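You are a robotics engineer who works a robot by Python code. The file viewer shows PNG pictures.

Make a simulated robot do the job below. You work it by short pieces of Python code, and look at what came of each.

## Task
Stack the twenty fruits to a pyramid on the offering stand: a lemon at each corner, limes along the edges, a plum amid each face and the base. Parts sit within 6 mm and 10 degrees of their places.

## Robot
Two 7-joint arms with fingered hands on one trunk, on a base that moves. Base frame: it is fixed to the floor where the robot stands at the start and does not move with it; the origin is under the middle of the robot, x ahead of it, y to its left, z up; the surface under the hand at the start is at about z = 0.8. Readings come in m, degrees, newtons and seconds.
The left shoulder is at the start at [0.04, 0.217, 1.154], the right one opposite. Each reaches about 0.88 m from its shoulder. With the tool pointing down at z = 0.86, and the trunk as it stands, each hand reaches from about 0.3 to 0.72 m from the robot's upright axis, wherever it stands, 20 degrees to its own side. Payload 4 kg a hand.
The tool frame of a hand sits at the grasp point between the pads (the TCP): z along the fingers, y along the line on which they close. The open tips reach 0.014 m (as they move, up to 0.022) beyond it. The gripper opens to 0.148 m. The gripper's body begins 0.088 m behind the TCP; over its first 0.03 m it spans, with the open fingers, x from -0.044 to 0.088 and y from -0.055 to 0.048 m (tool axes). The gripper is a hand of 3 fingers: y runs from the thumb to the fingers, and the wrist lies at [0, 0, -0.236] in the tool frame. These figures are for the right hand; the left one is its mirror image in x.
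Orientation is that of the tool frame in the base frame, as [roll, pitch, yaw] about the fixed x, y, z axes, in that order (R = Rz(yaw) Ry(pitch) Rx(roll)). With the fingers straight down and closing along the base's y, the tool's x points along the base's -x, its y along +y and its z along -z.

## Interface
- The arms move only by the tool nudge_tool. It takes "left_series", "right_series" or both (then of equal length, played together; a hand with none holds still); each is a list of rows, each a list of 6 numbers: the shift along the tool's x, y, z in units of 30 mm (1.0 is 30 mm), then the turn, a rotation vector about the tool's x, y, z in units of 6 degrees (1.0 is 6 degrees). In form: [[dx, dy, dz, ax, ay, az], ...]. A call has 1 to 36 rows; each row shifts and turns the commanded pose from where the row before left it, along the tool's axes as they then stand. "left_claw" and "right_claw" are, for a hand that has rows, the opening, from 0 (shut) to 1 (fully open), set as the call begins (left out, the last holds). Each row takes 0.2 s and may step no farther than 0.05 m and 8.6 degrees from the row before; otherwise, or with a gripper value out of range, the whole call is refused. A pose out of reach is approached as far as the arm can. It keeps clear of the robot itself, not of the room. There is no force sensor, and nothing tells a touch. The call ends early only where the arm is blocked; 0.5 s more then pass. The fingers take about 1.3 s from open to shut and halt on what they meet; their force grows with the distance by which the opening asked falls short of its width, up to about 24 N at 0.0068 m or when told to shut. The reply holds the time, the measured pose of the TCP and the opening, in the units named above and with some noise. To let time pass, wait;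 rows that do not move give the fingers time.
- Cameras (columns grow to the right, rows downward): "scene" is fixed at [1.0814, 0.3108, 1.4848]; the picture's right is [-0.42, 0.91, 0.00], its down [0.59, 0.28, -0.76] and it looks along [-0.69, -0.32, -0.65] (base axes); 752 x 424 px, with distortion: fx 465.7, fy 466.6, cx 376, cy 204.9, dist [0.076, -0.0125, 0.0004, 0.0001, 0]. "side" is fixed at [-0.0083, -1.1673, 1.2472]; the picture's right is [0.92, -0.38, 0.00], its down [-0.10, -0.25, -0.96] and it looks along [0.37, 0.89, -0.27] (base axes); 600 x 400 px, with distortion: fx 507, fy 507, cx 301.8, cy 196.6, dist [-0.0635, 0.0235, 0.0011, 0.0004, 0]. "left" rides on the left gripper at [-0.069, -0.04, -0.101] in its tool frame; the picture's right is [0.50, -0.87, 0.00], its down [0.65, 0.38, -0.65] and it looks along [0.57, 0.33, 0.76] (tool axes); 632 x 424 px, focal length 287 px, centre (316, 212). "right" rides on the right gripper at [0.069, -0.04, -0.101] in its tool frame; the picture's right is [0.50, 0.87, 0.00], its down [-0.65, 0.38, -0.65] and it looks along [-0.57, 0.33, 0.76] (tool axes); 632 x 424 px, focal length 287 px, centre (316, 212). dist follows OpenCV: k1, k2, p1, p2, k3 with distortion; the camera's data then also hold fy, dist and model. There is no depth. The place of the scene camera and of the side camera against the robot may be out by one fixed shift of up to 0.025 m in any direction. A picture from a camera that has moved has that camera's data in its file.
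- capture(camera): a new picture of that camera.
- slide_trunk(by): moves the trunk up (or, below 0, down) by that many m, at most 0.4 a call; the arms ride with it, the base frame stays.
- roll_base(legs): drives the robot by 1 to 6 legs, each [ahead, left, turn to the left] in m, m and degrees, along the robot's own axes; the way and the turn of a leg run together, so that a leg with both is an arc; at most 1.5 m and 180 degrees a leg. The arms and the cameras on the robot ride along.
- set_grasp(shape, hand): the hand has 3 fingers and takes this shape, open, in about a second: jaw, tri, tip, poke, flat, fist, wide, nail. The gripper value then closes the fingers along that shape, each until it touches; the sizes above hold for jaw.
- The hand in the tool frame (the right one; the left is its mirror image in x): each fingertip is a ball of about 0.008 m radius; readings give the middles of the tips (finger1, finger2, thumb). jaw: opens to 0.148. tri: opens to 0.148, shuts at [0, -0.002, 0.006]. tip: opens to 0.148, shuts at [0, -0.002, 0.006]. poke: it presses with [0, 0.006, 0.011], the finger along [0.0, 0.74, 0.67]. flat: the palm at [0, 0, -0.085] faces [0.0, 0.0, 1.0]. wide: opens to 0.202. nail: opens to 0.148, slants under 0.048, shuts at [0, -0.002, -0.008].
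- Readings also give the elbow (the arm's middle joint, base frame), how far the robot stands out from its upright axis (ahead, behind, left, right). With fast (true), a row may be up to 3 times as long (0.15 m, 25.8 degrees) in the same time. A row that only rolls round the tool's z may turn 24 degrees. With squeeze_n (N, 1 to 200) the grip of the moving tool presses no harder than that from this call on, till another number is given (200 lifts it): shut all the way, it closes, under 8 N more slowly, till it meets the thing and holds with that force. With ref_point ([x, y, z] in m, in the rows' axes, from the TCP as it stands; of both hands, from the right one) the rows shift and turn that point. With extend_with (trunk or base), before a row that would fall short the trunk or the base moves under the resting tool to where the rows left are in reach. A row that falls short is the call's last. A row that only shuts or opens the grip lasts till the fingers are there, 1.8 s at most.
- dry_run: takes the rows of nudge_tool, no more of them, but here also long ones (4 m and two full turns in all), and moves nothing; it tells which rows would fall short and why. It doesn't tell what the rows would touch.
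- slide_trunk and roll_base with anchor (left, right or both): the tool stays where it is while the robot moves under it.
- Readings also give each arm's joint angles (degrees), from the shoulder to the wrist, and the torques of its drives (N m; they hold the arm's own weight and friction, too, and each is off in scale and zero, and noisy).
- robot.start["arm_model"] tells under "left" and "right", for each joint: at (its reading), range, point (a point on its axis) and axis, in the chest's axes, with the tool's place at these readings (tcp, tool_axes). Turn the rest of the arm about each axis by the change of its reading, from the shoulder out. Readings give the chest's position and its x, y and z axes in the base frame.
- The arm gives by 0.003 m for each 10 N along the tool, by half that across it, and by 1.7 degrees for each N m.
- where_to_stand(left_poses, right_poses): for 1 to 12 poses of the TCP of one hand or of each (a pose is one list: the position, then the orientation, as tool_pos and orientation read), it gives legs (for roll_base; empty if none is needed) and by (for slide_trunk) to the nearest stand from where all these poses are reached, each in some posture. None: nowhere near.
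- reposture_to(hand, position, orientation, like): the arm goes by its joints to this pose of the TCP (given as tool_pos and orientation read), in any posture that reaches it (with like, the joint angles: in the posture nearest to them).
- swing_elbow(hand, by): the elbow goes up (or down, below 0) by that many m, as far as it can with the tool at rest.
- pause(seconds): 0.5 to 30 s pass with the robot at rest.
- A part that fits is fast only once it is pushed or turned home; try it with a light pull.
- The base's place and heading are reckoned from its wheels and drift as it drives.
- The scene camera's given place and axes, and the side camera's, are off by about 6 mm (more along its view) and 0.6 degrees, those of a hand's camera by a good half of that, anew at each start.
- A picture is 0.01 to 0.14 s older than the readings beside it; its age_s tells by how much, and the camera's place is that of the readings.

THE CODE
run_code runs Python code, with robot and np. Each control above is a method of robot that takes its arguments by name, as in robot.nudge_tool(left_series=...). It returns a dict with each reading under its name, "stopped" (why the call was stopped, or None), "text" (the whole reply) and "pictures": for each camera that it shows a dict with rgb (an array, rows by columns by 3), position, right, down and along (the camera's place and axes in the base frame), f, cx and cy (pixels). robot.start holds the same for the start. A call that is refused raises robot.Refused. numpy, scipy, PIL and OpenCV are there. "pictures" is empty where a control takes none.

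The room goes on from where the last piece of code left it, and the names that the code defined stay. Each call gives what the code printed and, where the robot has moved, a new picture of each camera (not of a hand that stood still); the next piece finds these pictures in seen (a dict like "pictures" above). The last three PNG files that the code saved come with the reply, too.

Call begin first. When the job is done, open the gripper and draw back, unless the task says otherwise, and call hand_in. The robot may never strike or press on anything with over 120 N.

Request:
begin()

```text
The code runs in /workdir/runs/start0.
time: 0.0
left_tool_pos: [0.5008, 0.3448, 1.041]
left_orientation: [-179.8, 0.1, -179.9]
left_gripper_width: 0.1481
left_shape: jaw
left_fingertips: [[-0.0715, 0.0414, 0.005], [0.0701, 0.0411, 0.0061], [0.0, -0.0824, 0.0055]]
left_joint angles: [110.1, 54.1, -97.3, 93.5, -119.6, 121.5, -92.3]
left_joint torques: [15.0, -5.12, 7.92, -0.81, -0.06, 0.2, 0.2]
left_elbow: [0.2652, 0.4935, 1.2346]
right_tool_pos: [0.4304, -0.1366, 1.1]
right_orientation: [-180.0, -0.1, 179.9]
right_gripper_width: 0.1481
right_shape: jaw
right_fingertips: [[0.0707, 0.0409, 0.0062], [-0.0714, 0.0415, 0.0061], [-0.0008, -0.0817, 0.0066]]
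right_joint angles: [106.8, 33.3, -77.7, 107.7, -119.0, 133.7, 119.3]
right_joint torques: [17.41, -0.72, 6.75, -1.9, 0.15, -0.02, -0.05]
right_elbow: [0.3451, -0.3937, 1.2543]
trunk travel left (down, up): [-0.325, 0.181]
robot x, y, heading: [-0.0001, -0.0007, 0.2]
stands out: [0.595, 0.276, 0.567, 0.459]
chest position: [0.0039, 0.0016, 1.1536]
chest axes: [[1.0, 0.0, -0.0045], [0.0, 1.0, -0.0008], [0.0045, 0.0008, 1.0]]
at 0 s; pictures: scene, right, left, side
```

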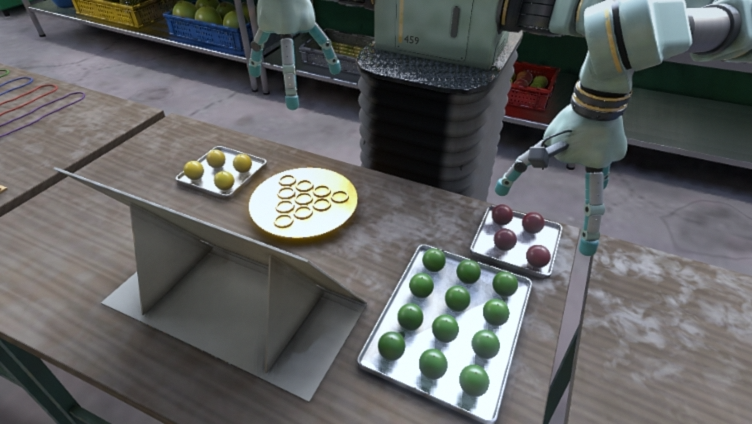

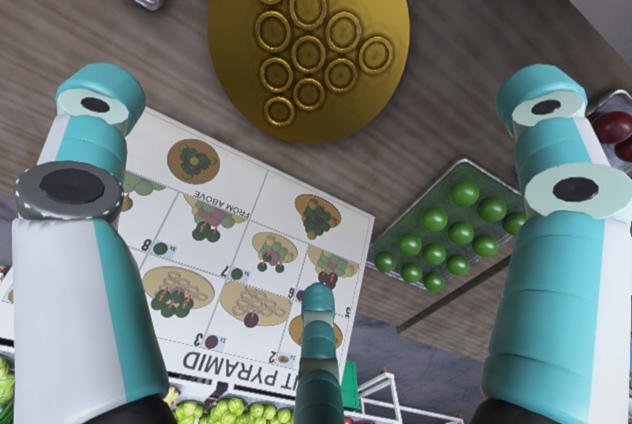

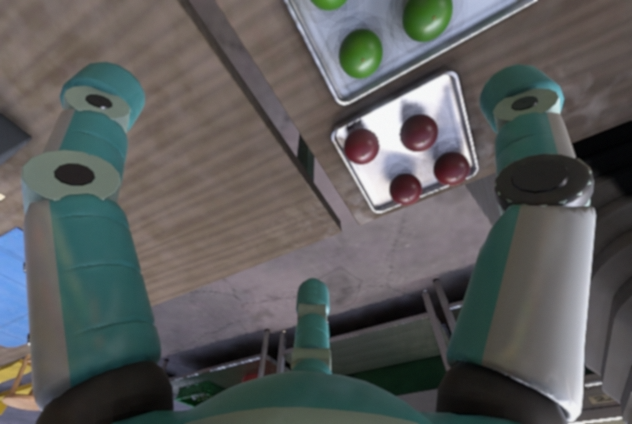

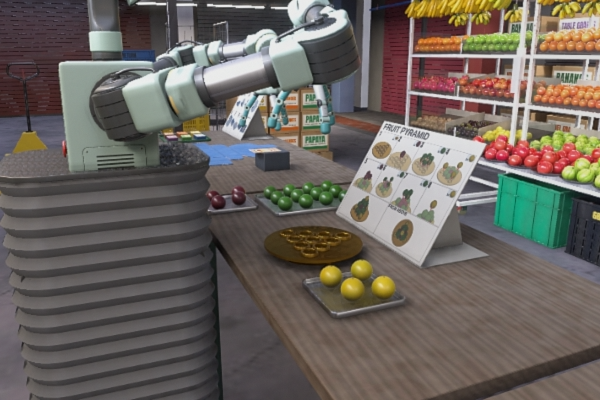

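```python
import cv2, json
from PIL import Image
print(robot.start.keys())
P=robot.start['pictures']
for k,v in P.items():
    print(k,{a:(b if a!='rgb' else b.shape) for a,b in v.items()})
print(robot.start['arm_model'])
def save(name,rgb,box=None,s=3):
    im=Image.fromarray(rgb)
    if box: im=im.crop(box)
    im=im.resize((int(im.width*s),int(im.height*s)),Image.LANCZOS)
    im.save(name)
save('a.png',P['scene']['rgb'],(150,120,600,424),3)
save('b.png',P['right']['rgb'][::-1,::-1].copy(),(230,0,600,424),3)
save('c.png',P['side']['rgb'],(180,100,520,340),4)
```

```text
dict_keys(['stopped', 'text', 'time', 'left_tool_pos', 'left_orientation', 'left_gripper_width', 'left_shape', 'left_fingertips', 'left_joint angles', 'left_joint torques', 'left_elbow', 'right_tool_pos', 'right_orientation', 'right_gripper_width', 'right_shape', 'right_fingertips', 'right_joint angles', 'right_joint torques', 'right_elbow', 'trunk travel left (down, up)', 'robot x, y, heading', 'stands out', 'chest position', 'chest axes', 'pictures', 'arm_model'])
scene {'position': array([1.0814, 0.3108, 1.4848]), 'right': array([-0.4225,  0.9063,  0.    ]), 'down': array([ 0.5898,  0.275 , -0.7593]), 'along': array([-0.6882, -0.3208, -0.6508]), 'f': 465.7, 'cx': 376.0, 'cy': 204.9, 'fy': 466.6, 'dist': array([ 0.076 , -0.0125,  0.0004,  0.0001,  0.    ]), 'model': 'radial', 'age_s': 0.035, 'rgb': (424, 752, 3)}
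right {'position': array([ 0.3621, -0.1763,  1.2006]), 'right': array([-0.5006,  0.8657, -0.0011]), 'down': array([0.6551, 0.3797, 0.6532]), 'along': array([ 0.5659,  0.3263, -0.7572]), 'f': 287.3, 'cx': 316.0, 'cy': 212.0, 'age_s': 0.045, 'rgb': (424, 632, 3)}
left {'position': array([0.569 , 0.3047, 1.1403]), 'right': array([-0.4986, -0.8668,  0.0012]), 'down': array([-0.6554,  0.3779,  0.6539]), 'along': array([-0.5672,  0.3252, -0.7566]), 'f': 287.3, 'cx': 316.0, 'cy': 212.0, 'age_s': 0.055, 'rgb': (424, 632, 3)}
side {'position': array([-0.0083, -1.1673,  1.2472]), 'right': array([ 0.9238, -0.3829,  0.    ]), 'down': array([-0.1038, -0.2505, -0.9625]), 'along': array([ 0.3686,  0.8892, -0.2712]), 'f': 507.0, 'cx': 301.8, 'cy': 196.6, 'fy': 507.0, 'dist': array([-0.0635,  0.0235,  0.0011,  0.0004,  0.    ]), 'model': 'radial', 'age_s': 0.053, 'rgb': (400, 600, 3)}
{'left': {'at': [110.13, 54.15, -97.29, 93.48, -119.6, 121.51, -92.33], 'range': [[-66.0, 170.0], [-23.0, 147.0], [-147.0, 147.0], [2.0, 144.0], [-164.0, 164.0], [-164.0, 164.0], [-172.0, 172.0]], 'point': [[0.0348, 0.1455, 0.0011], [0.0348, 0.2157, 0.0011], [0.095, 0.3045, 0.0236], [0.2593, 0.4942, 0.0807], [0.3451, 0.4615, 0.1003], [0.4892, 0.3426, 0.1283], [0.4897, 0.3427, 0.0733]], 'axis': [[0.0, -1.0, -0.0008], [-0.3484, -0.0007, 0.9374], [-0.549, -0.8104, -0.2047], [0.2491, 0.0751, -0.9656], [-0.763, 0.6292, -0.1479], [-0.0391, 0.8651, 0.5001], [-0.0083, -0.0003, 1.0]], 'slides': [False, False, False, False, False, False, False], 'tcp': [0.4912, 0.3427, -0.1074], 'tool_axes': [[-1.0, 0.0003, -0.0083], [0.0003, 1.0, 0.0003], [0.0083, 0.0003, -1.0]]}, 'right': {'at': [106.82, 33.32, -77.7, 107.7, -119.0, 133.68, 119.25], 'range': [[-66.0, 170.0], [-23.0, 147.0], [-147.0, 147.0], [2.0, 144.0], [-164.0, 164.0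], [-164.0, 164.0], [-172.0, 172.0]], 'point': [[0.0348, -0.1473, 0.0009], [0.0348, -0.2174, 0.0008], [0.1224, -0.2777, 0.0277], [0.3401, -0.3936, 0.1012], [0.3837, -0.3179, 0.1355], [0.4189, -0.1395, 0.1866], [0.4193, -0.1394, 0.1316]], 'axis': [[0.0, -1.0, -0.0008], [0.2937, 0.0007, -0.9559], [0.7988, -0.5495, 0.245], [-0.3988, -0.1787, 0.8995], [0.1863, 0.9446, 0.2702], [-0.4195, 0.756, -0.5025], [0.0076, 0.0012, -1.0]], 'slides': [False, False, False, False, False, False, False], 'tcp': [0.4207, -0.1392, -0.0491], 'tool_axes': [[-1.0, -0.0002, -0.0076], [-0.0003, 1.0, 0.0012], [0.0076, 0.0012, -1.0]]}}
at 0 s; pictures: a.png, b.png, c.png
```

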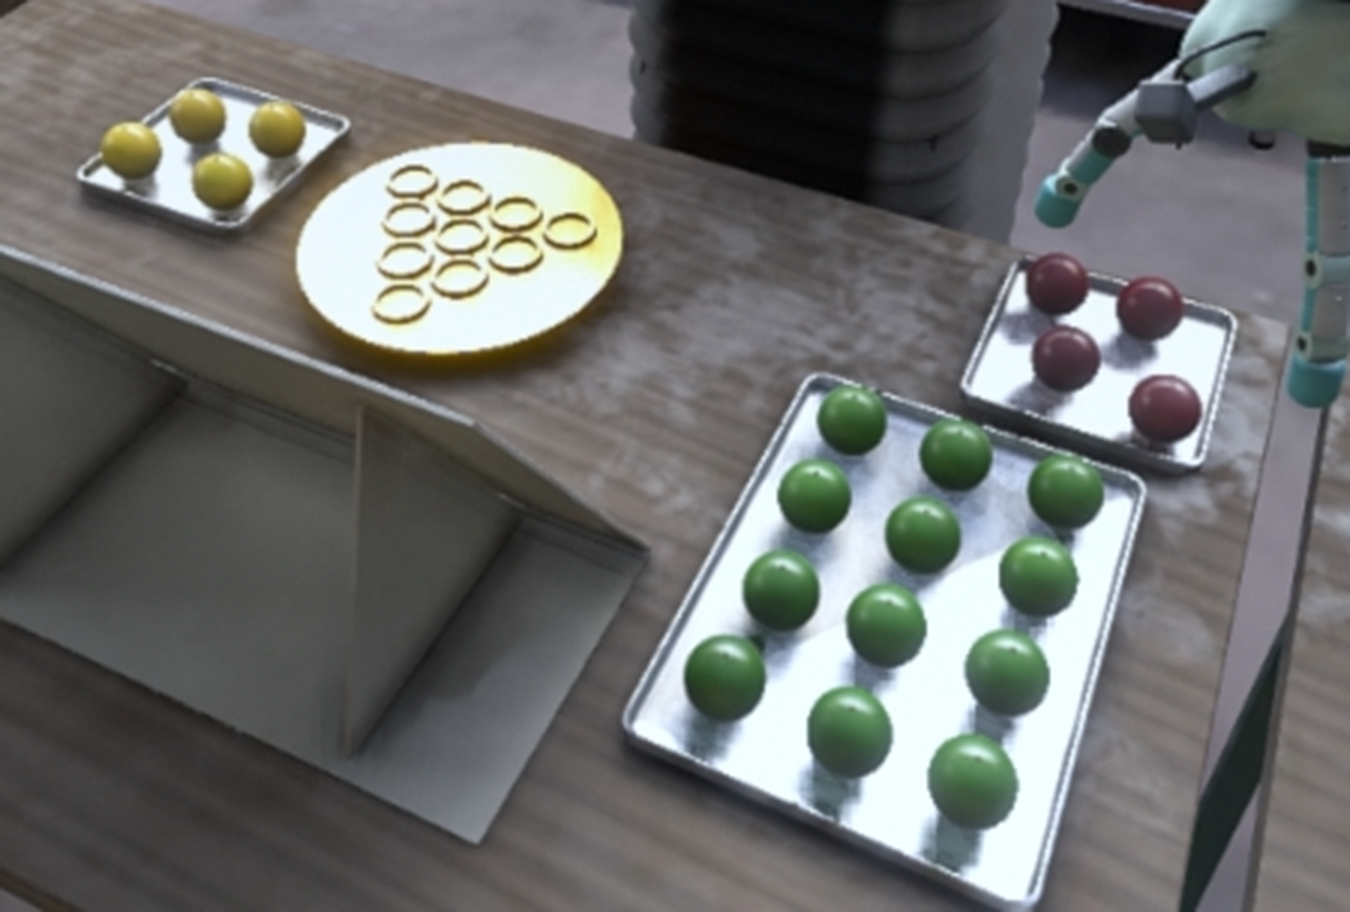

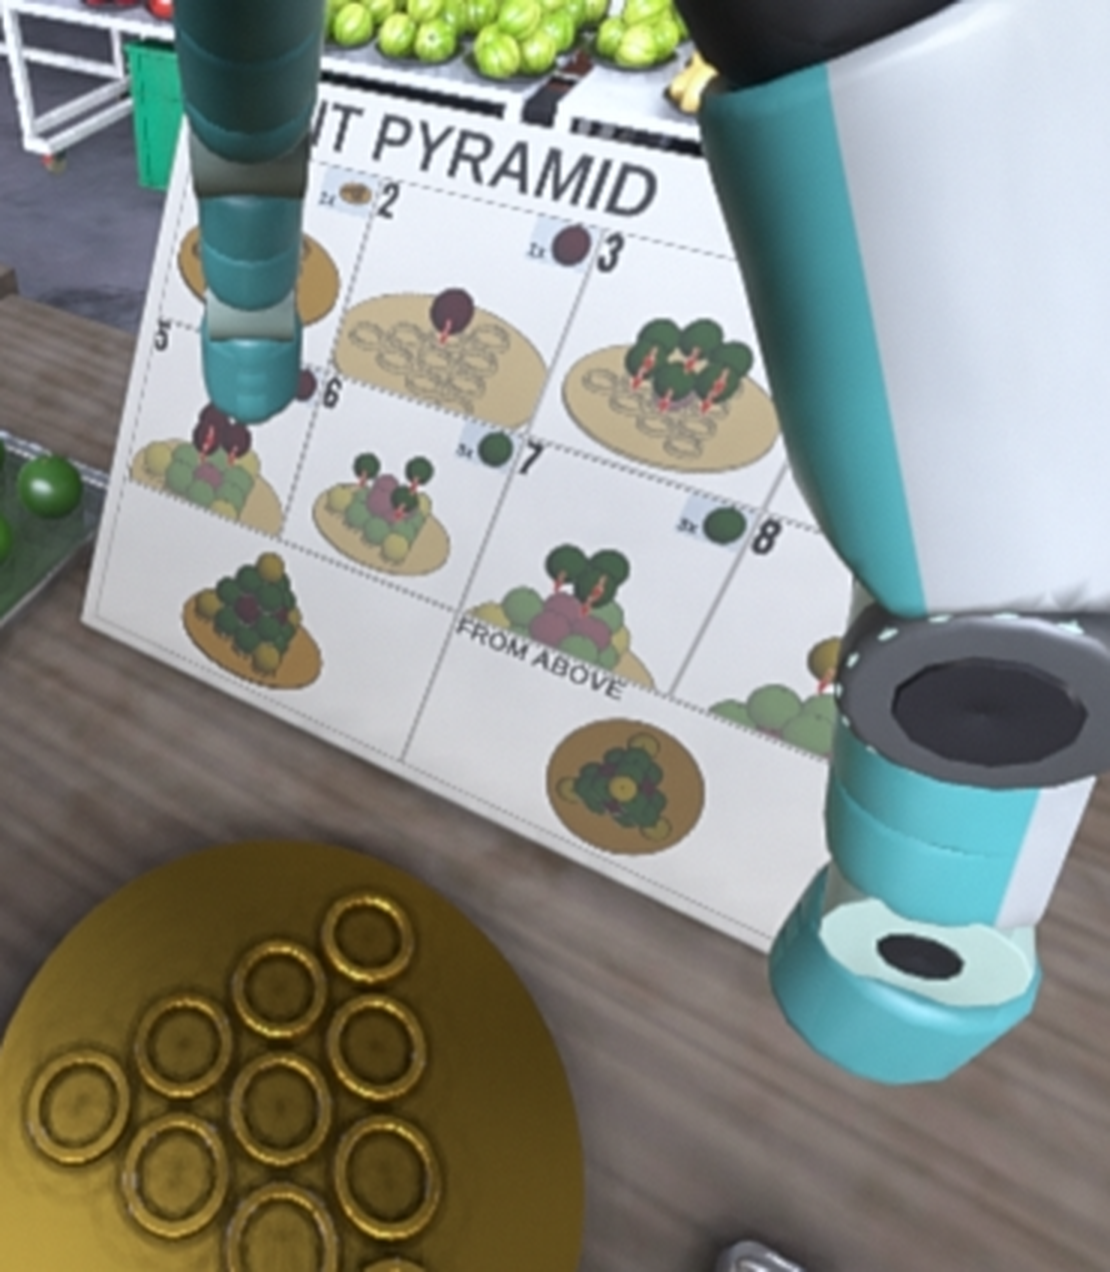

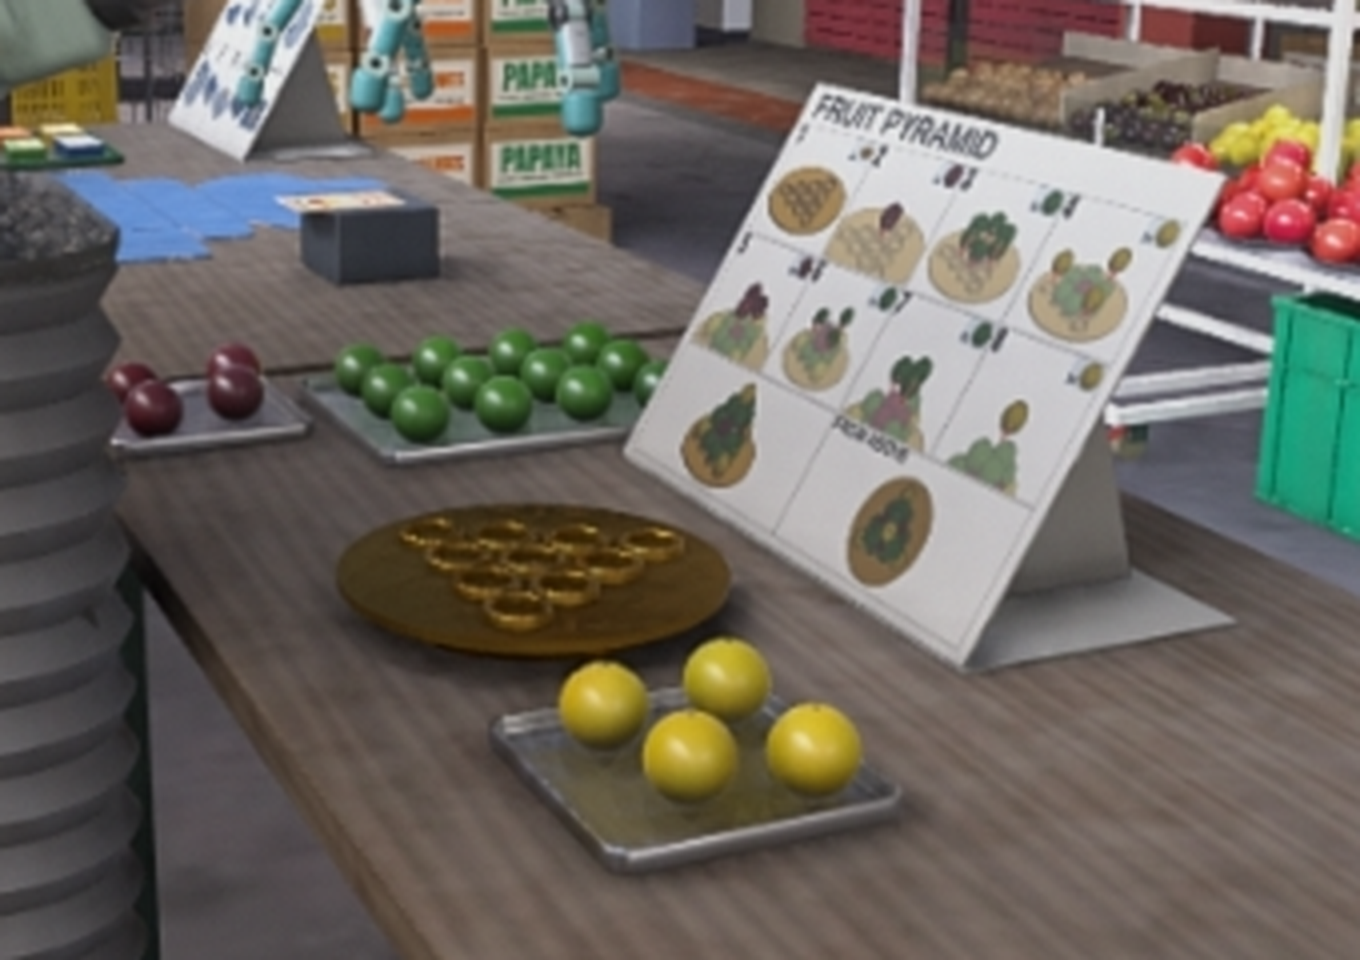

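```python
import time
from scipy.spatial.transform import Rotation as Rot
from scipy.optimize import least_squares
np.set_printoptions(precision=4,suppress=True,linewidth=160)
def camR(c): 
    M=np.array([c['right'],c['down'],c['along']],float)
    u,s,vt=np.linalg.svd(M); return u@vt
def Kof(c): return np.array([[c['f'],0,c['cx']],[0,c.get('fy',c['f']),c['cy']],[0,0,1.]])
def distof(c): return np.array(c.get('dist',np.zeros(5)),float)
def proj(c,X):
    X=np.atleast_2d(np.array(X,float))
    Y=(X-c['position'])@camR(c).T
    p,_=cv2.projectPoints(Y,np.zeros(3),np.zeros(3),Kof(c),distof(c))
    return p.reshape(-1,2)
def rays(c,uv):
    uv=np.atleast_2d(np.array(uv,float))
    n=cv2.undistortPoints(uv.reshape(-1,1,2),Kof(c),distof(c)).reshape(-1,2)
    d=np.c_[n,np.ones(len(n))]@camR(c)
    return d/np.linalg.norm(d,axis=1,keepdims=True)
def onz(c,uv,z):
    d=rays(c,uv); t=(z-c['position'][2])/d[:,2]
    return c['position']+d*t[:,None]
def tri(obs):
    A=np.zeros((3,3));b=np.zeros(3)
    for c,uv in obs:
        d=rays(c,uv)[0]; M=np.eye(3)-np.outer(d,d); A+=M;b+=M@c['position']
    X=np.linalg.solve(A,b)
    return X,[np.linalg.norm(proj(c,X)[0]-uv) for c,uv in obs]
P0=P
S=P['scene'];D=P['side'];Rc=P['right'];Lc=P['left']
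ring_s=np.array([[412,181],[463,197],[516,214],[570,231],[409,219],[462,236],[516,254],[405,260],[460,278],[401,303]])/3+[150,120]
print(onz(S,ring_s,0.83))
print(tri([(S,ring_s[5]),(Rc,[308,54]),(D,np.array([532,556])/4+[180,100])]))
print(tri([(S,ring_s[3]),(Rc,[375,55])]))
print(tri([(S,ring_s[9]),(Rc,[279,111])]))
lem=np.array([[131,150],[197,117],[277,129],[222,181]])/3+[150,120]
plu=np.array([[1057,284],[1150,308],[1066,358],[1164,409]])/3+[150,120]
lim=np.array([[852,420],[955,454],[1065,491],[814,495],[922,536],[1038,577],[781,590],[886,625],[1007,672],[724,677],[849,731],[972,781]])/3+[150,120]
for a in (lem,plu,lim): print(onz(S,a,0.825))
print(tri([(S,plu[3]),(Lc,[361,146])]),tri([(S,plu[2]),(Lc,[419,132])]),tri([(S,lim[2]),(Lc,[361,54])]))
```

```text
[[ 0.3965 -0.233   0.83  ]
 [ 0.397  -0.1874  0.83  ]
 [ 0.3978 -0.141   0.83  ]
 [ 0.3983 -0.0952  0.83  ]
 [ 0.4363 -0.2096  0.83  ]
 [ 0.4366 -0.1638  0.83  ]
 [ 0.4375 -0.118   0.83  ]
 [ 0.4767 -0.1865  0.83  ]
 [ 0.4767 -0.1407  0.83  ]
 [ 0.5161 -0.1637  0.83  ]]
(array([ 0.4387, -0.1532,  0.834 ]), [np.float64(3.5230729106877785), np.float64(7.712777498333993), np.float64(0.8380473046724731)])
(array([ 0.4006, -0.0856,  0.8375]), [np.float64(3.305597071034227), np.float64(6.5043627617930095)])
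(array([ 0.5159, -0.153 ,  0.8337]), [np.float64(4.220605733637939), np.float64(6.5683321356858535)])
[[ 0.4508 -0.4572  0.825 ]
 [ 0.3932 -0.4406  0.825 ]
 [ 0.3794 -0.3725  0.825 ]
 [ 0.4528 -0.368   0.825 ]]
[[0.2995 0.2409 0.825 ]
 [0.2972 0.3042 0.825 ]
 [0.3701 0.2636 0.825 ]
 [0.3894 0.33   0.825 ]]
[[0.4831 0.1541 0.825 ]
 [0.4828 0.2212 0.825 ]
 [0.483  0.289  0.825 ]
 [0.5504 0.1538 0.825 ]
 [0.5522 0.2217 0.825 ]
 [0.5517 0.2895 0.825 ]
 [0.6224 0.161  0.825 ]
 [0.6191 0.2219 0.825 ]
 [0.6192 0.2892 0.825 ]
 [0.6867 0.1539 0.825 ]
 [0.6879 0.2247 0.825 ]
 [0.6871 0.2891 0.825 ]]
(array([0.4093, 0.3337, 0.8455]), [np.float64(2.5617538478328425), np.float64(4.050440854868248)]) (array([0.3887, 0.2703, 0.8413]), [np.float64(2.9756837659267625), np.float64(5.398290057864993)]) (array([0.4909, 0.2945, 0.8338]), [np.float64(3.0917443668573994), np.float64(5.866734889488644)])
at 0 s; pictures: none, as the robot has not moved
```

```python
last=dict(robot.start)
def upd(r):
    global last
    last=r
    if r.get('stopped'): print('STOPPED:',r['stopped'])
    return r
def pose(h,r=None):
    r=r or last
    return np.array(r[h+'_tool_pos'],float),Rot.from_euler('xyz',r[h+'_orientation'],degrees=True)
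def hold(h,claw,n=3,**kw):
    return upd(robot.nudge_tool(**{h+'_series':[[0]*6]*n,h+'_claw':claw},**kw))
r=hold('left',0.045/0.148)
print(r['text'])
print(r['pictures'].keys())
ims=[]
def snap(c):
    r=robot.capture(camera=c); 
    return r['pictures'][c],r
for shape in ['jaw','tri','tip','nail']:
    if shape!='jaw':
        upd(robot.set_grasp(shape=shape,hand='left'))
        r=hold('left',0.045/0.148)
    print(shape,last['left_gripper_width'],last['left_fingertips'],last['time'])
    p,rr=snap('scene'); ims.append(p['rgb'][70:270,490:690])
print(rr.keys())
save('a.png',np.hstack(ims),None,2.4)
```

```text
time: 3.3
left_tool_pos: [0.4996, 0.3428, 1.0417]
left_orientation: [-179.8, 0.0, -179.9]
left_gripper_width: 0.0437
left_shape: jaw
left_fingertips: [[-0.0255, 0.0149, 0.0057], [0.0259, 0.0149, 0.0057], [0.0004, -0.0305, 0.0064]]
left_joint angles: [110.3, 54.1, -97.3, 93.7, -119.5, 121.7, -92.3]
left_joint torques: [15.26, -4.67, 8.1, -0.53, -0.04, 0.26, 0.27]
left_elbow: [0.2645, 0.494, 1.2322]
right_tool_pos: [0.4299, -0.1367, 1.0999]
right_orientation: [-179.9, -0.1, 179.9]
right_gripper_width: 0.1481
right_shape: jaw
right_fingertips: [[0.0707, 0.0409, 0.0062], [-0.0714, 0.0415, 0.0061], [-0.0008, -0.0817, 0.0066]]
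right_joint angles: [106.8, 33.3, -77.7, 107.8, -119.0, 133.7, 119.3]
right_joint torques: [17.64, -0.84, 6.65, -1.87, 0.12, 0.0, -0.04]
right_elbow: [0.3451, -0.3937, 1.2543]
left joints allow a turn about the tool's z of: [80.0, -290.0]
trunk travel left (down, up): [-0.325, 0.181]
robot x, y, heading: [-0.0001, -0.0007, 0.2]
stands out: [0.594, 0.276, 0.567, 0.459]
chest position: [0.0039, 0.0016, 1.1536]
chest axes: [[1.0, 0.0, -0.0045], [0.0, 1.0, -0.0008], [0.0045, 0.0008, 1.0]]
dict_keys([])
jaw 0.0437 [[-0.0255, 0.0149, 0.0057], [0.0259, 0.0149, 0.0057], [0.0004, -0.0305, 0.0064]] 3.3
tri 0.0438 [[-0.0261, 0.0143, 0.0057], [0.0263, 0.0151, 0.0057], [0.0004, -0.0301, 0.0066]] 7.0
tip 0.0451 [[-0.026, 0.0143, 0.0059], [0.0273, 0.0152, 0.0065], [0.0003, -0.0302, 0.0057]] 11.0
nail 0.0462 [[-0.0249, 0.0145, -0.0093], [0.0259, 0.0148, -0.0079], [-0.0002, -0.0312, -0.0075]] 14.8
dict_keys(['stopped', 'text', 'taken', 'pictures'])
at 15 s; pictures: scene, left, side, a.png
```

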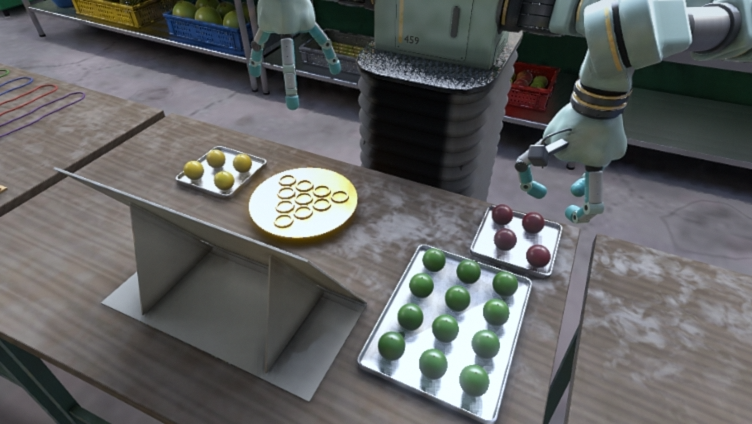

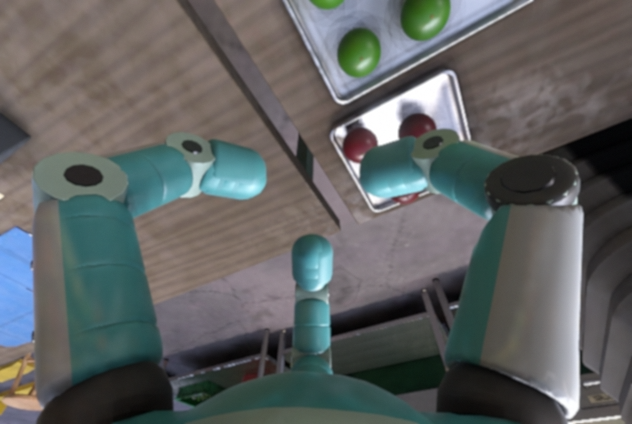

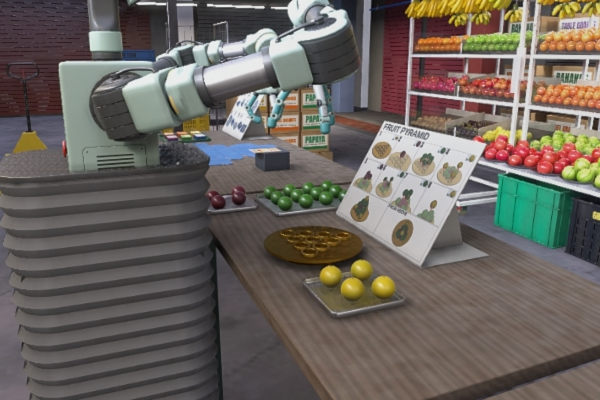

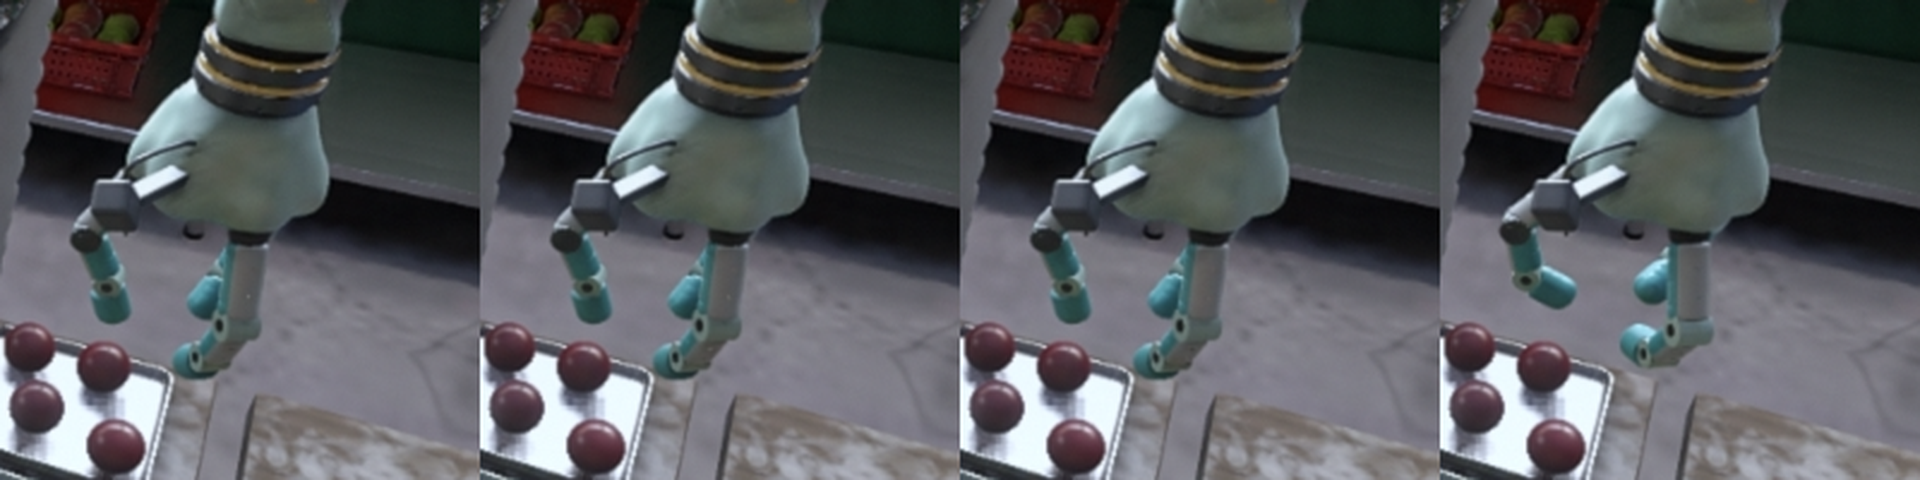

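```python
upd(robot.set_grasp(shape='jaw',hand='left'))
R0=Rot.from_matrix(np.diag([-1.,1,-1]))
def Rpsi(psi): return Rot.from_euler('z',psi,degrees=True)*R0
def mkrows(p,R,wps,step=0.03,rot=6.0,ease=True,zrot=None):
    rows=[]
    for (q,Q) in wps:
        q=np.array(q,float)
        rv=(R.inv()*Q).as_rotvec()
        n=max(np.linalg.norm(q-p)/step,np.degrees(np.linalg.norm(rv))/rot)
        if ease and n>2:
            n=int(np.ceil(n+1.5))
            w=np.ones(n); w[0]=w[-1]=0.35; 
            if n>3: w[1]=w[-2]=0.9
        else:
            n=max(1,int(np.ceil(n))); w=np.ones(n)
        s=np.cumsum(w)/w.sum()
        p0,Rs=p.copy(),R
        for t in s:
            pn=p0+(q-p0)*t; Rn=Rs*Rot.from_rotvec(rv*t)
            rows.append(list(R.inv().apply(pn-p)/0.03)+list(np.degrees((R.inv()*Rn).as_rotvec())/6))
            p,R=pn,Rn
    return [[float(x) for x in r] for r in rows]
def go(h,wps,step=0.03,rot=6.0,claw=None,ease=True,verbose=True,**kw):
    p,R=pose(h)
    rows=mkrows(p,R,wps,step,rot,ease)
    for i in range(0,len(rows),36):
        a={h+'_series':rows[i:i+36]}
        if claw is not None and i==0: a[h+'_claw']=claw
        r=upd(robot.nudge_tool(**a,**kw))
        if r['stopped']: break
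    p,R=pose(h)
    if verbose: print(h,'t',last['time'],'pos',p,'err mm',(p-np.array(wps[-1][0]))*1000,'rot err',np.degrees((R*wps[-1][1].inv()).as_rotvec()).round(2),'w',last[h+'_gripper_width'])
    return r
def dry(h,wps):
    p,R=pose(h)
    rows=mkrows(p,R,wps,0.12,20,False)
    r=robot.dry_run(**{h+'_series':rows}); return r['text']
views=[]
def view(h):
    p,rr=snap(h)
    tp,tR=pose(h)
    views.append(dict(cam=h,pic=p,tp=tp,tR=tR,t=last['time']))
    return p
view('right');view('left')
go('right',[([0.36,-0.25,1.05],Rpsi(0))]); view('right')
print(last['text'])
print(dry('right',[([0.40,-0.40,1.05],Rpsi(0))]))
print(dry('right',[([0.40,-0.40,1.05],Rpsi(-90))]))
print(dry('right',[([0.40,-0.40,1.05],Rpsi(90))]))
```

```text
right t 18.3 pos [ 0.3572 -0.251   1.0515] err mm [-2.8 -1.   1.5] rot err [-0.   0.  -0.1] w 0.1481
time: 18.3
left_tool_pos: [0.4992, 0.3417, 1.0421]
left_orientation: [-179.8, 0.0, -179.9]
left_gripper_width: 0.1474
left_shape: jaw
left_fingertips: [[-0.0704, 0.0407, 0.0055], [0.071, 0.041, 0.0052], [-0.0001, -0.0827, 0.0058]]
left_joint angles: [110.3, 54.1, -97.3, 93.5, -119.5, 121.7, -92.3]
left_joint torques: [15.4, -4.46, 7.71, -0.99, -0.07, 0.26, 0.22]
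left_elbow: [0.2648, 0.4959, 1.2312]
right_tool_pos: [0.3572, -0.251, 1.0515]
right_orientation: [-180.0, 0.0, 179.9]
right_gripper_width: 0.1481
right_shape: jaw
right_fingertips: [[0.0707, 0.0409, 0.0062], [-0.0714, 0.0415, 0.0061], [-0.0008, -0.0817, 0.0066]]
right_joint angles: [102.0, 56.1, -75.5, 128.5, -117.3, 131.6, 117.9]
right_joint torques: [13.97, -2.18, 6.13, -1.67, 0.14, 0.07, -0.06]
right_elbow: [0.2636, -0.5038, 1.2093]
right joints allow a turn about the tool's z of: [70.0, -290.0]
trunk travel left (down, up): [-0.325, 0.181]
robot x, y, heading: [-0.0001, -0.0007, 0.2]
stands out: [0.594, 0.276, 0.566, 0.572]
chest position: [0.0044, -0.0003, 1.1529]
chest axes: [[1.0, 0.0, -0.0041], [0.0, 1.0, -0.0002], [0.0041, 0.0002, 1.0]]
every row is in reach
right fingertips at the last pose, as now bent (base frame): [[0.332, -0.36, 1.043], [0.474, -0.359, 1.043], [0.403, -0.483, 1.043]]
every row is in reach
right fingertips at the last pose, as now bent (base frame): [[0.444, -0.33, 1.043], [0.444, -0.472, 1.043], [0.321, -0.401, 1.043]]
every row is in reach
right fingertips at the last pose, as now bent (base frame): [[0.362, -0.472, 1.043], [0.362, -0.33, 1.043], [0.485, -0.4, 1.043]]
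at 18 s; pictures: scene, right, left, side
```

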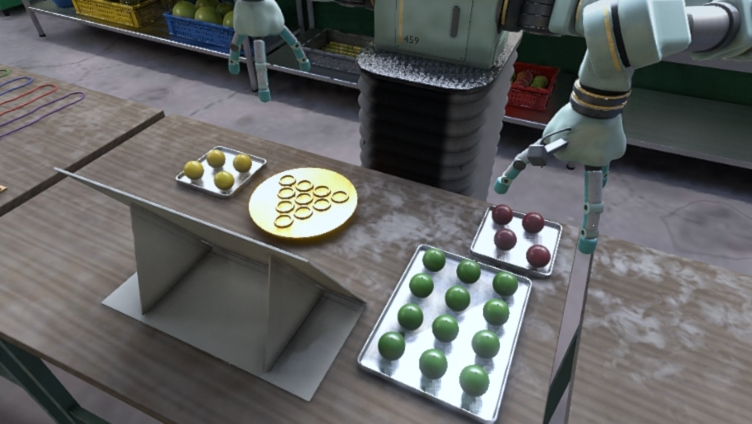

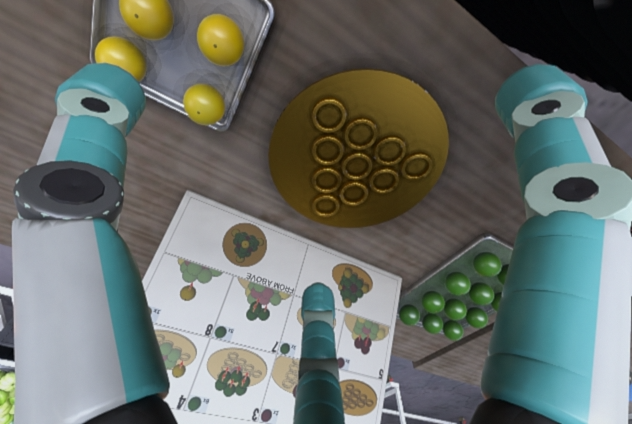

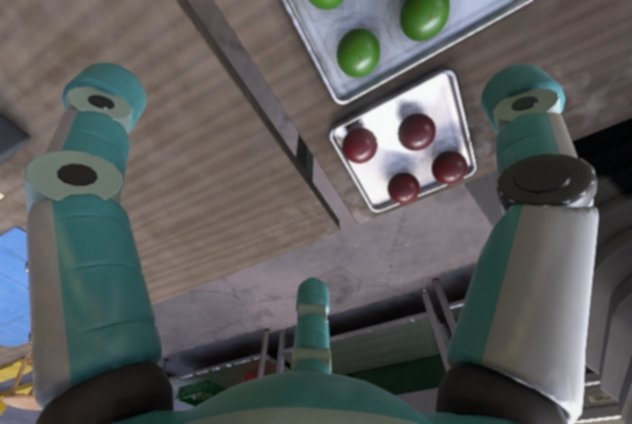

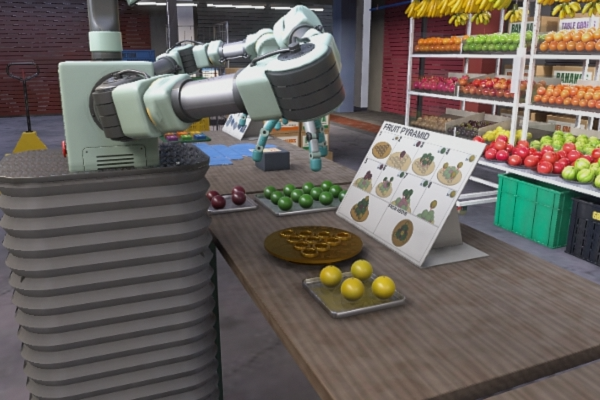

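```python
for i in range(3):
    upd(robot.pause(seconds=0.5)); print(last['time'],last['right_tool_pos'],last['right_orientation'],last['left_tool_pos'],last['chest position'],last['chest axes'][2])
view('right')
for i in range(3):
    go('right',[([0.36,-0.25,1.05],Rpsi(0))])
for i in range(3):
    upd(robot.nudge_tool(right_series=[[0]*6])); print(last['time'],last['right_tool_pos'],last['right_orientation'])
```

```text
18.8 [0.3575, -0.2512, 1.0515] [179.9, 0.0, 179.9] [0.4992, 0.3418, 1.0421] [0.0044, -0.0003, 1.1529] [0.0041, 0.0002, 1.0]
19.3 [0.3575, -0.2512, 1.0514] [179.9, 0.0, 179.9] [0.4991, 0.3419, 1.0421] [0.0044, -0.0003, 1.1529] [0.0041, 0.0002, 1.0]
19.8 [0.3575, -0.2512, 1.0514] [179.9, 0.0, 179.9] [0.4992, 0.3418, 1.0421] [0.0044, -0.0003, 1.1529] [0.004, 0.0002, 1.0]
right t 20.3 pos [ 0.3629 -0.2504  1.0493] err mm [ 2.9 -0.4 -0.7] rot err [ 0.1 -0.  -0.1] w 0.1481
right t 21.1 pos [ 0.3582 -0.2503  1.0503] err mm [-1.8 -0.3  0.3] rot err [-0.   0.  -0.1] w 0.1481
right t 21.7 pos [ 0.3605 -0.2506  1.0487] err mm [ 0.5 -0.6 -1.3] rot err [0.1 0.1 0.6] w 0.1481
21.9 [0.3605, -0.2506, 1.0486] [179.9, -0.1, -179.5]
22.2 [0.3605, -0.2506, 1.0485] [179.9, -0.1, -179.4]
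22.5 [0.3605, -0.2506, 1.0485] [179.9, -0.1, -179.4]
at 23 s; pictures: scene, right, side
```

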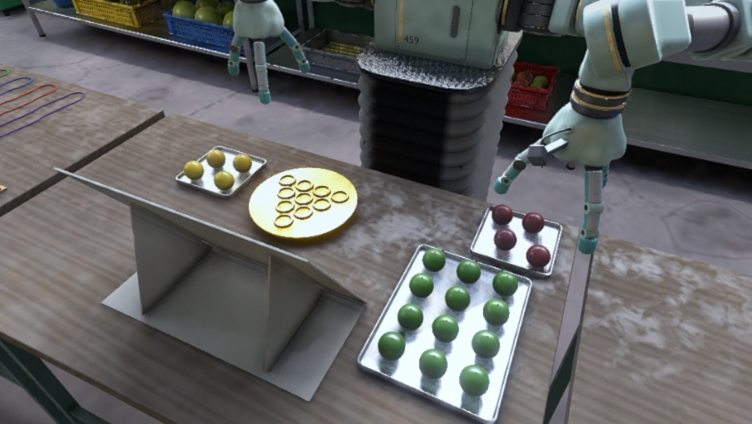

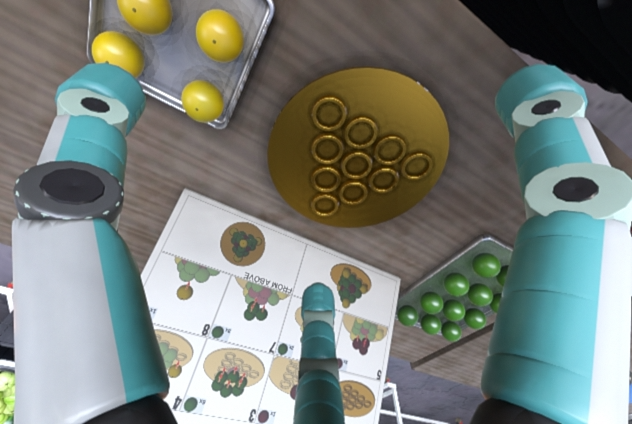

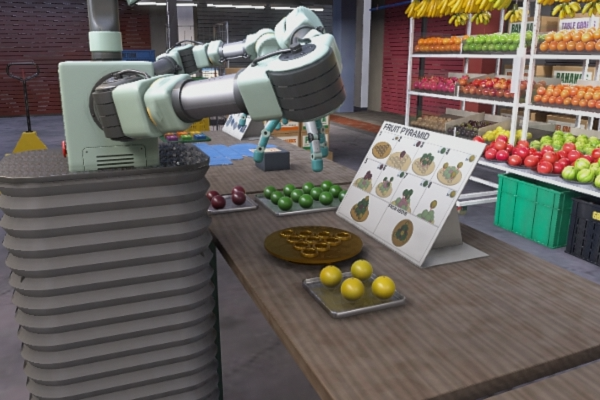

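```python
print(tri([(S,[307,261]),(D,[384,121])]),tri([(S,[57,169]),(D,[486,144])]),tri([(S,[366,303]),(D,[336,214])]))
print(onz(D,[[421,267]],0.8))
import re
def cmdread(h):
    t=robot.dry_run(**{h+'_series':[[0]*6]})['text']
    a=np.array(eval(t.split('(base frame): ')[1].split('\n')[0]))
    ft=np.array(last[h+'_fingertips'])
    R=cmd[h][1] if h in cmd else pose(h)[1]
    return (a-R.apply(ft)).mean(0)
cmd={}
for h in ('left','right'):
    print(h,cmdread(h),pose(h)[0])
    cmd[h]=(cmdread(h),Rpsi(0))
def send(h,rows,claw=None,**kw):
    for i in range(0,len(rows),36):
        a={h+'_series':rows[i:i+36]}
        if claw is not None and i==0: a[h+'_claw']=claw
        r=upd(robot.nudge_tool(**a,**kw))
        if r['stopped']:
            cmd[h]=pose(h); cmd[h]=(cmdread(h),cmd[h][1])
            raise RuntimeError('stopped: '+str(r['stopped'])+'\n'+r['text'])
    return r
def go(h,wps,step=0.03,rot=6.0,claw=None,ease=True,verbose=True,**kw):
    p,R=cmd[h]
    rows=mkrows(p,R,wps,step,rot,ease)
    r=send(h,rows,claw,**kw)
    cmd[h]=(np.array(wps[-1][0],float),wps[-1][1])
    p,R=pose(h)
    if verbose: print(h,'t',last['time'],'pos',p,'err mm',((p-np.array(wps[-1][0]))*1000).round(1),'rot err',np.degrees((R*wps[-1][1].inv()).as_rotvec()).round(2),'w',last[h+'_gripper_width'])
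    return r
def dry(h,wps):
    p,R=cmd[h]
    rows=mkrows(p,R,wps,0.12,20,False)
    r=robot.dry_run(**{h+'_series':rows}); return r['text']
def view(h):
    upd(robot.pause(seconds=0.5))
    p,rr=snap(h)
    tp,tR=pose(h)
    views.append(dict(cam=h,pic=p,tp=tp,tR=tR,t=last['time']))
    return p
n0=len(views)
go('right',[([0.40,-0.20,0.98],Rpsi(0))]); view('right')
go('right',[([0.42,-0.20,1.0],Rpsi(60))]); view('right')
go('right',[([0.42,-0.24,1.0],Rpsi(130))]); view('right')
go('right',[([0.42,-0.20,1.0],Rpsi(0)),([0.40,-0.22,1.0],Rpsi(-55))]); view('right')
go('right',[([0.40,-0.40,0.98],Rpsi(-30))]); view('right')
go('right',[([0.40,-0.42,1.0],Rpsi(50))]); view('right')
def mosaic(vs,name,cols=3,s=1):
    ims=[v['pic']['rgb'] for v in vs]
    while len(ims)%cols: ims.append(np.zeros_like(ims[0]))
    save(name,np.vstack([np.hstack(ims[i:i+cols]) for i in range(0,len(ims),cols)]),None,s)
mosaic(views[n0:],'a.png')
```

```text
(array([0.7624, 0.0726, 1.0635]), [np.float64(3.119262773881805), np.float64(1.3145780250469878)]) (array([ 0.7618, -0.3441,  1.0679]), [np.float64(5.281137187997194), np.float64(3.022616414408069)]) (array([0.6136, 0.074 , 0.8047]), [np.float64(0.7030174994476713), np.float64(0.4359689944378208)])
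[[ 0.623  -0.3245  0.8   ]]
left [0.4992 0.3434 1.0415] [0.4992 0.3418 1.0421]
right [ 0.3608 -0.2499  1.0503] [ 0.3605 -0.2506  1.0485]
right t 24.0 pos [ 0.4003 -0.199   0.9791] err mm [ 0.3  1.  -0.9] rot err [0.1 0.2 0.5] w 0.1481
right t 27.2 pos [ 0.4206 -0.1992  0.9997] err mm [ 0.6  0.8 -0.3] rot err [ 0.09 -0.05  0.5 ] w 0.1481
right t 30.9 pos [ 0.4214 -0.241   0.9999] err mm [ 1.4 -1.  -0.1] rot err [ 0.21 -0.09  0.1 ] w 0.1481
right t 38.7 pos [ 0.4005 -0.22    1.0001] err mm [0.5 0.  0.1] rot err [-0.06  0.08  0.4 ] w 0.1481
right t 41.8 pos [ 0.4012 -0.3991  0.979 ] err mm [ 1.2  0.9 -1. ] rot err [-0.19 -0.12  0.3 ] w 0.1481
right t 45.6 pos [ 0.4002 -0.4182  0.9997] err mm [ 0.2  1.8 -0.3] rot err [-0.  -0.   0.4] w 0.1481
at 46 s; pictures: scene, right, side, a.png
```

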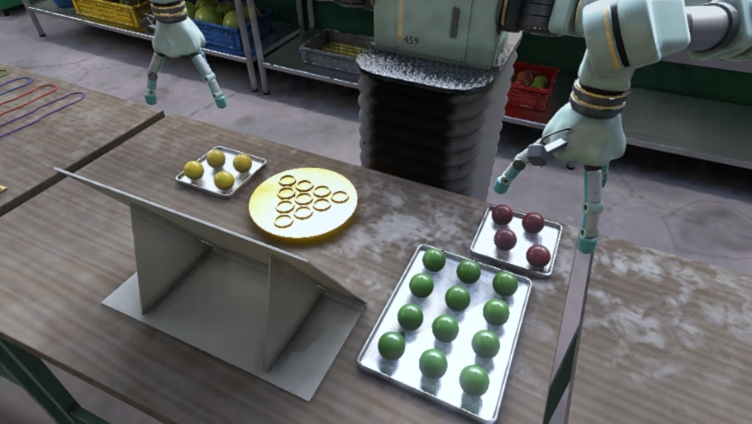

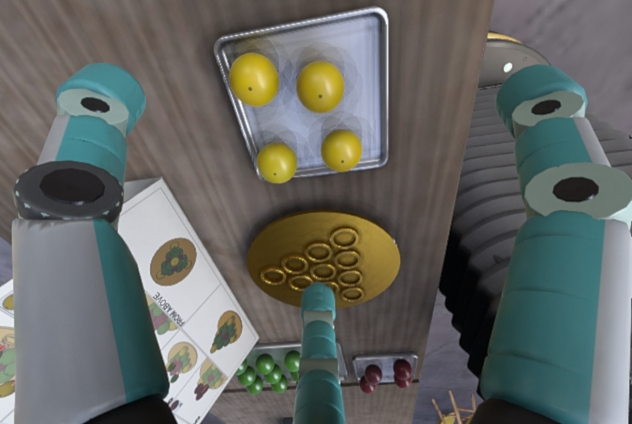

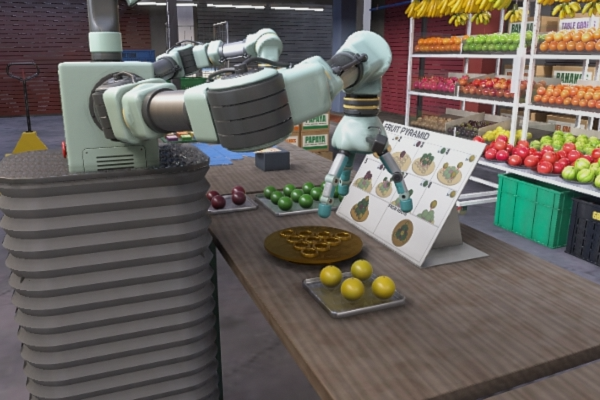

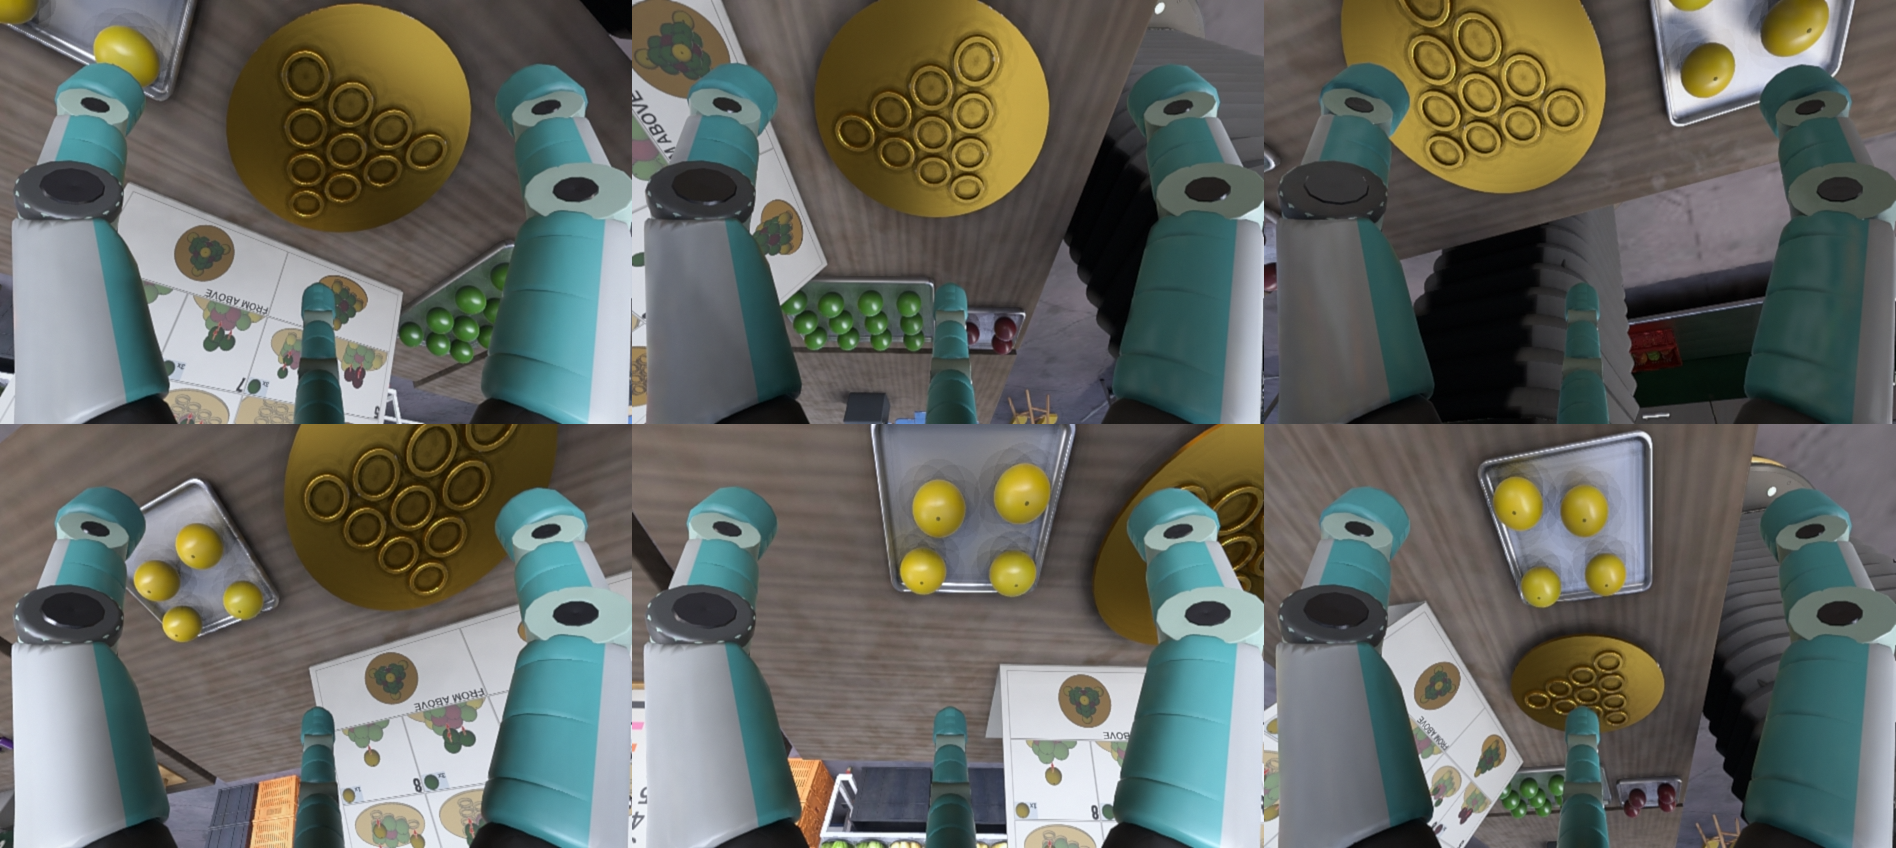

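```python
go('right',[([0.38,-0.50,1.02],Rpsi(50))]); view('right')
n0=len(views)
wl=[([0.58,0.22,1.0],0),([0.42,0.25,1.0],0),([0.55,0.28,1.0],-60),([0.52,0.27,1.02],100),([0.50,0.25,1.02],180),([0.33,0.30,1.0],180),([0.40,-0.10,1.0],180),([0.46,-0.08,1.0],100),([0.48,-0.16,1.0],0)]
print(dry('left',[(p,Rpsi(a)) for p,a in wl[:5]]))
for p,a in wl[:6]:
    go('left',[(p,Rpsi(a))],rot=7); view('left')
mosaic(views[n0:],'a.png')
print(dry('left',[(p,Rpsi(a)) for p,a in wl[6:]]))
print(last['text'])
```

```text
right t 47.5 pos [ 0.3808 -0.5022  1.0188] err mm [ 0.8 -2.2 -1.2] rot err [0.14 0.01 0.4 ] w 0.1481
every row is in reach
left fingertips at the last pose, as now bent (base frame): [[0.429, 0.209, 1.015], [0.571, 0.209, 1.015], [0.5, 0.332, 1.015]]
left t 50.4 pos [0.5789 0.2204 1.0003] err mm [-1.1  0.4  0.3] rot err [-0.1 -0.   0.1] w 0.1474
left t 52.9 pos [0.418  0.2505 1.0006] err mm [-2.   0.5  0.6] rot err [-0.1 -0.1  0.1] w 0.1474
left t 56.1 pos [0.55   0.2801 1.0018] err mm [0.  0.1 1.8] rot err [ 0.1  -0.17  0.3 ] w 0.1474
left t 62.0 pos [0.5182 0.2697 1.0227] err mm [-1.8 -0.3  2.7] rot err [-0.03  0.2   0.1 ] w 0.1474
left t 65.5 pos [0.4991 0.2505 1.0226] err mm [-0.9  0.5  2.6] rot err [ 0.  -0.  -0.1] w 0.1474
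left t 68.0 pos [0.3319 0.3004 1.001 ] err mm [1.9 0.4 1. ] rot err [-0.1 -0.1 -0.2] w 0.1474
every row is in reach
left fingertips at the last pose, as now bent (base frame): [[0.551, -0.119, 0.996], [0.409, -0.119, 0.996], [0.48, -0.242, 0.996]]
time: 68.5
left_tool_pos: [0.3319, 0.3006, 1.001]
left_orientation: [179.9, 0.0, -0.2]
left_gripper_width: 0.1474
left_shape: jaw
left_fingertips: [[-0.0704, 0.0407, 0.0055], [0.071, 0.041, 0.0052], [-0.0001, -0.0827, 0.0058]]
left_joint angles: [81.6, 65.8, -60.0, 135.1, -128.9, 138.1, 107.8]
left_joint torques: [11.05, -0.62, 6.4, -1.07, -0.14, 0.26, 0.2]
left_elbow: [0.2132, 0.5385, 1.1468]
right_tool_pos: [0.3805, -0.5024, 1.0191]
right_orientation: [-180.0, 0.0, -129.7]
right_gripper_width: 0.1481
right_shape: jaw
right_fingertips: [[0.0707, 0.0409, 0.0062], [-0.0714, 0.0415, 0.0061], [-0.0008, -0.0817, 0.0066]]
right_joint angles: [110.2, 81.7, -94.1, 103.1, -131.9, 132.2, 13.3]
right_joint torques: [10.15, -4.97, 7.05, -0.65, 0.03, -0.06, -0.06]
right_elbow: [0.1146, -0.5745, 1.1835]
trunk travel left (down, up): [-0.325, 0.181]
robot x, y, heading: [-0.0001, -0.0007, 0.2]
stands out: [0.456, 0.276, 0.61, 0.637]
chest position: [0.0033, -0.0011, 1.1554]
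chest axes: [[1.0, 0.0, -0.0031], [0.0, 1.0, 0.0005], [0.0031, -0.0005, 1.0]]
at 68 s; pictures: scene, right, left, side, a.png
```

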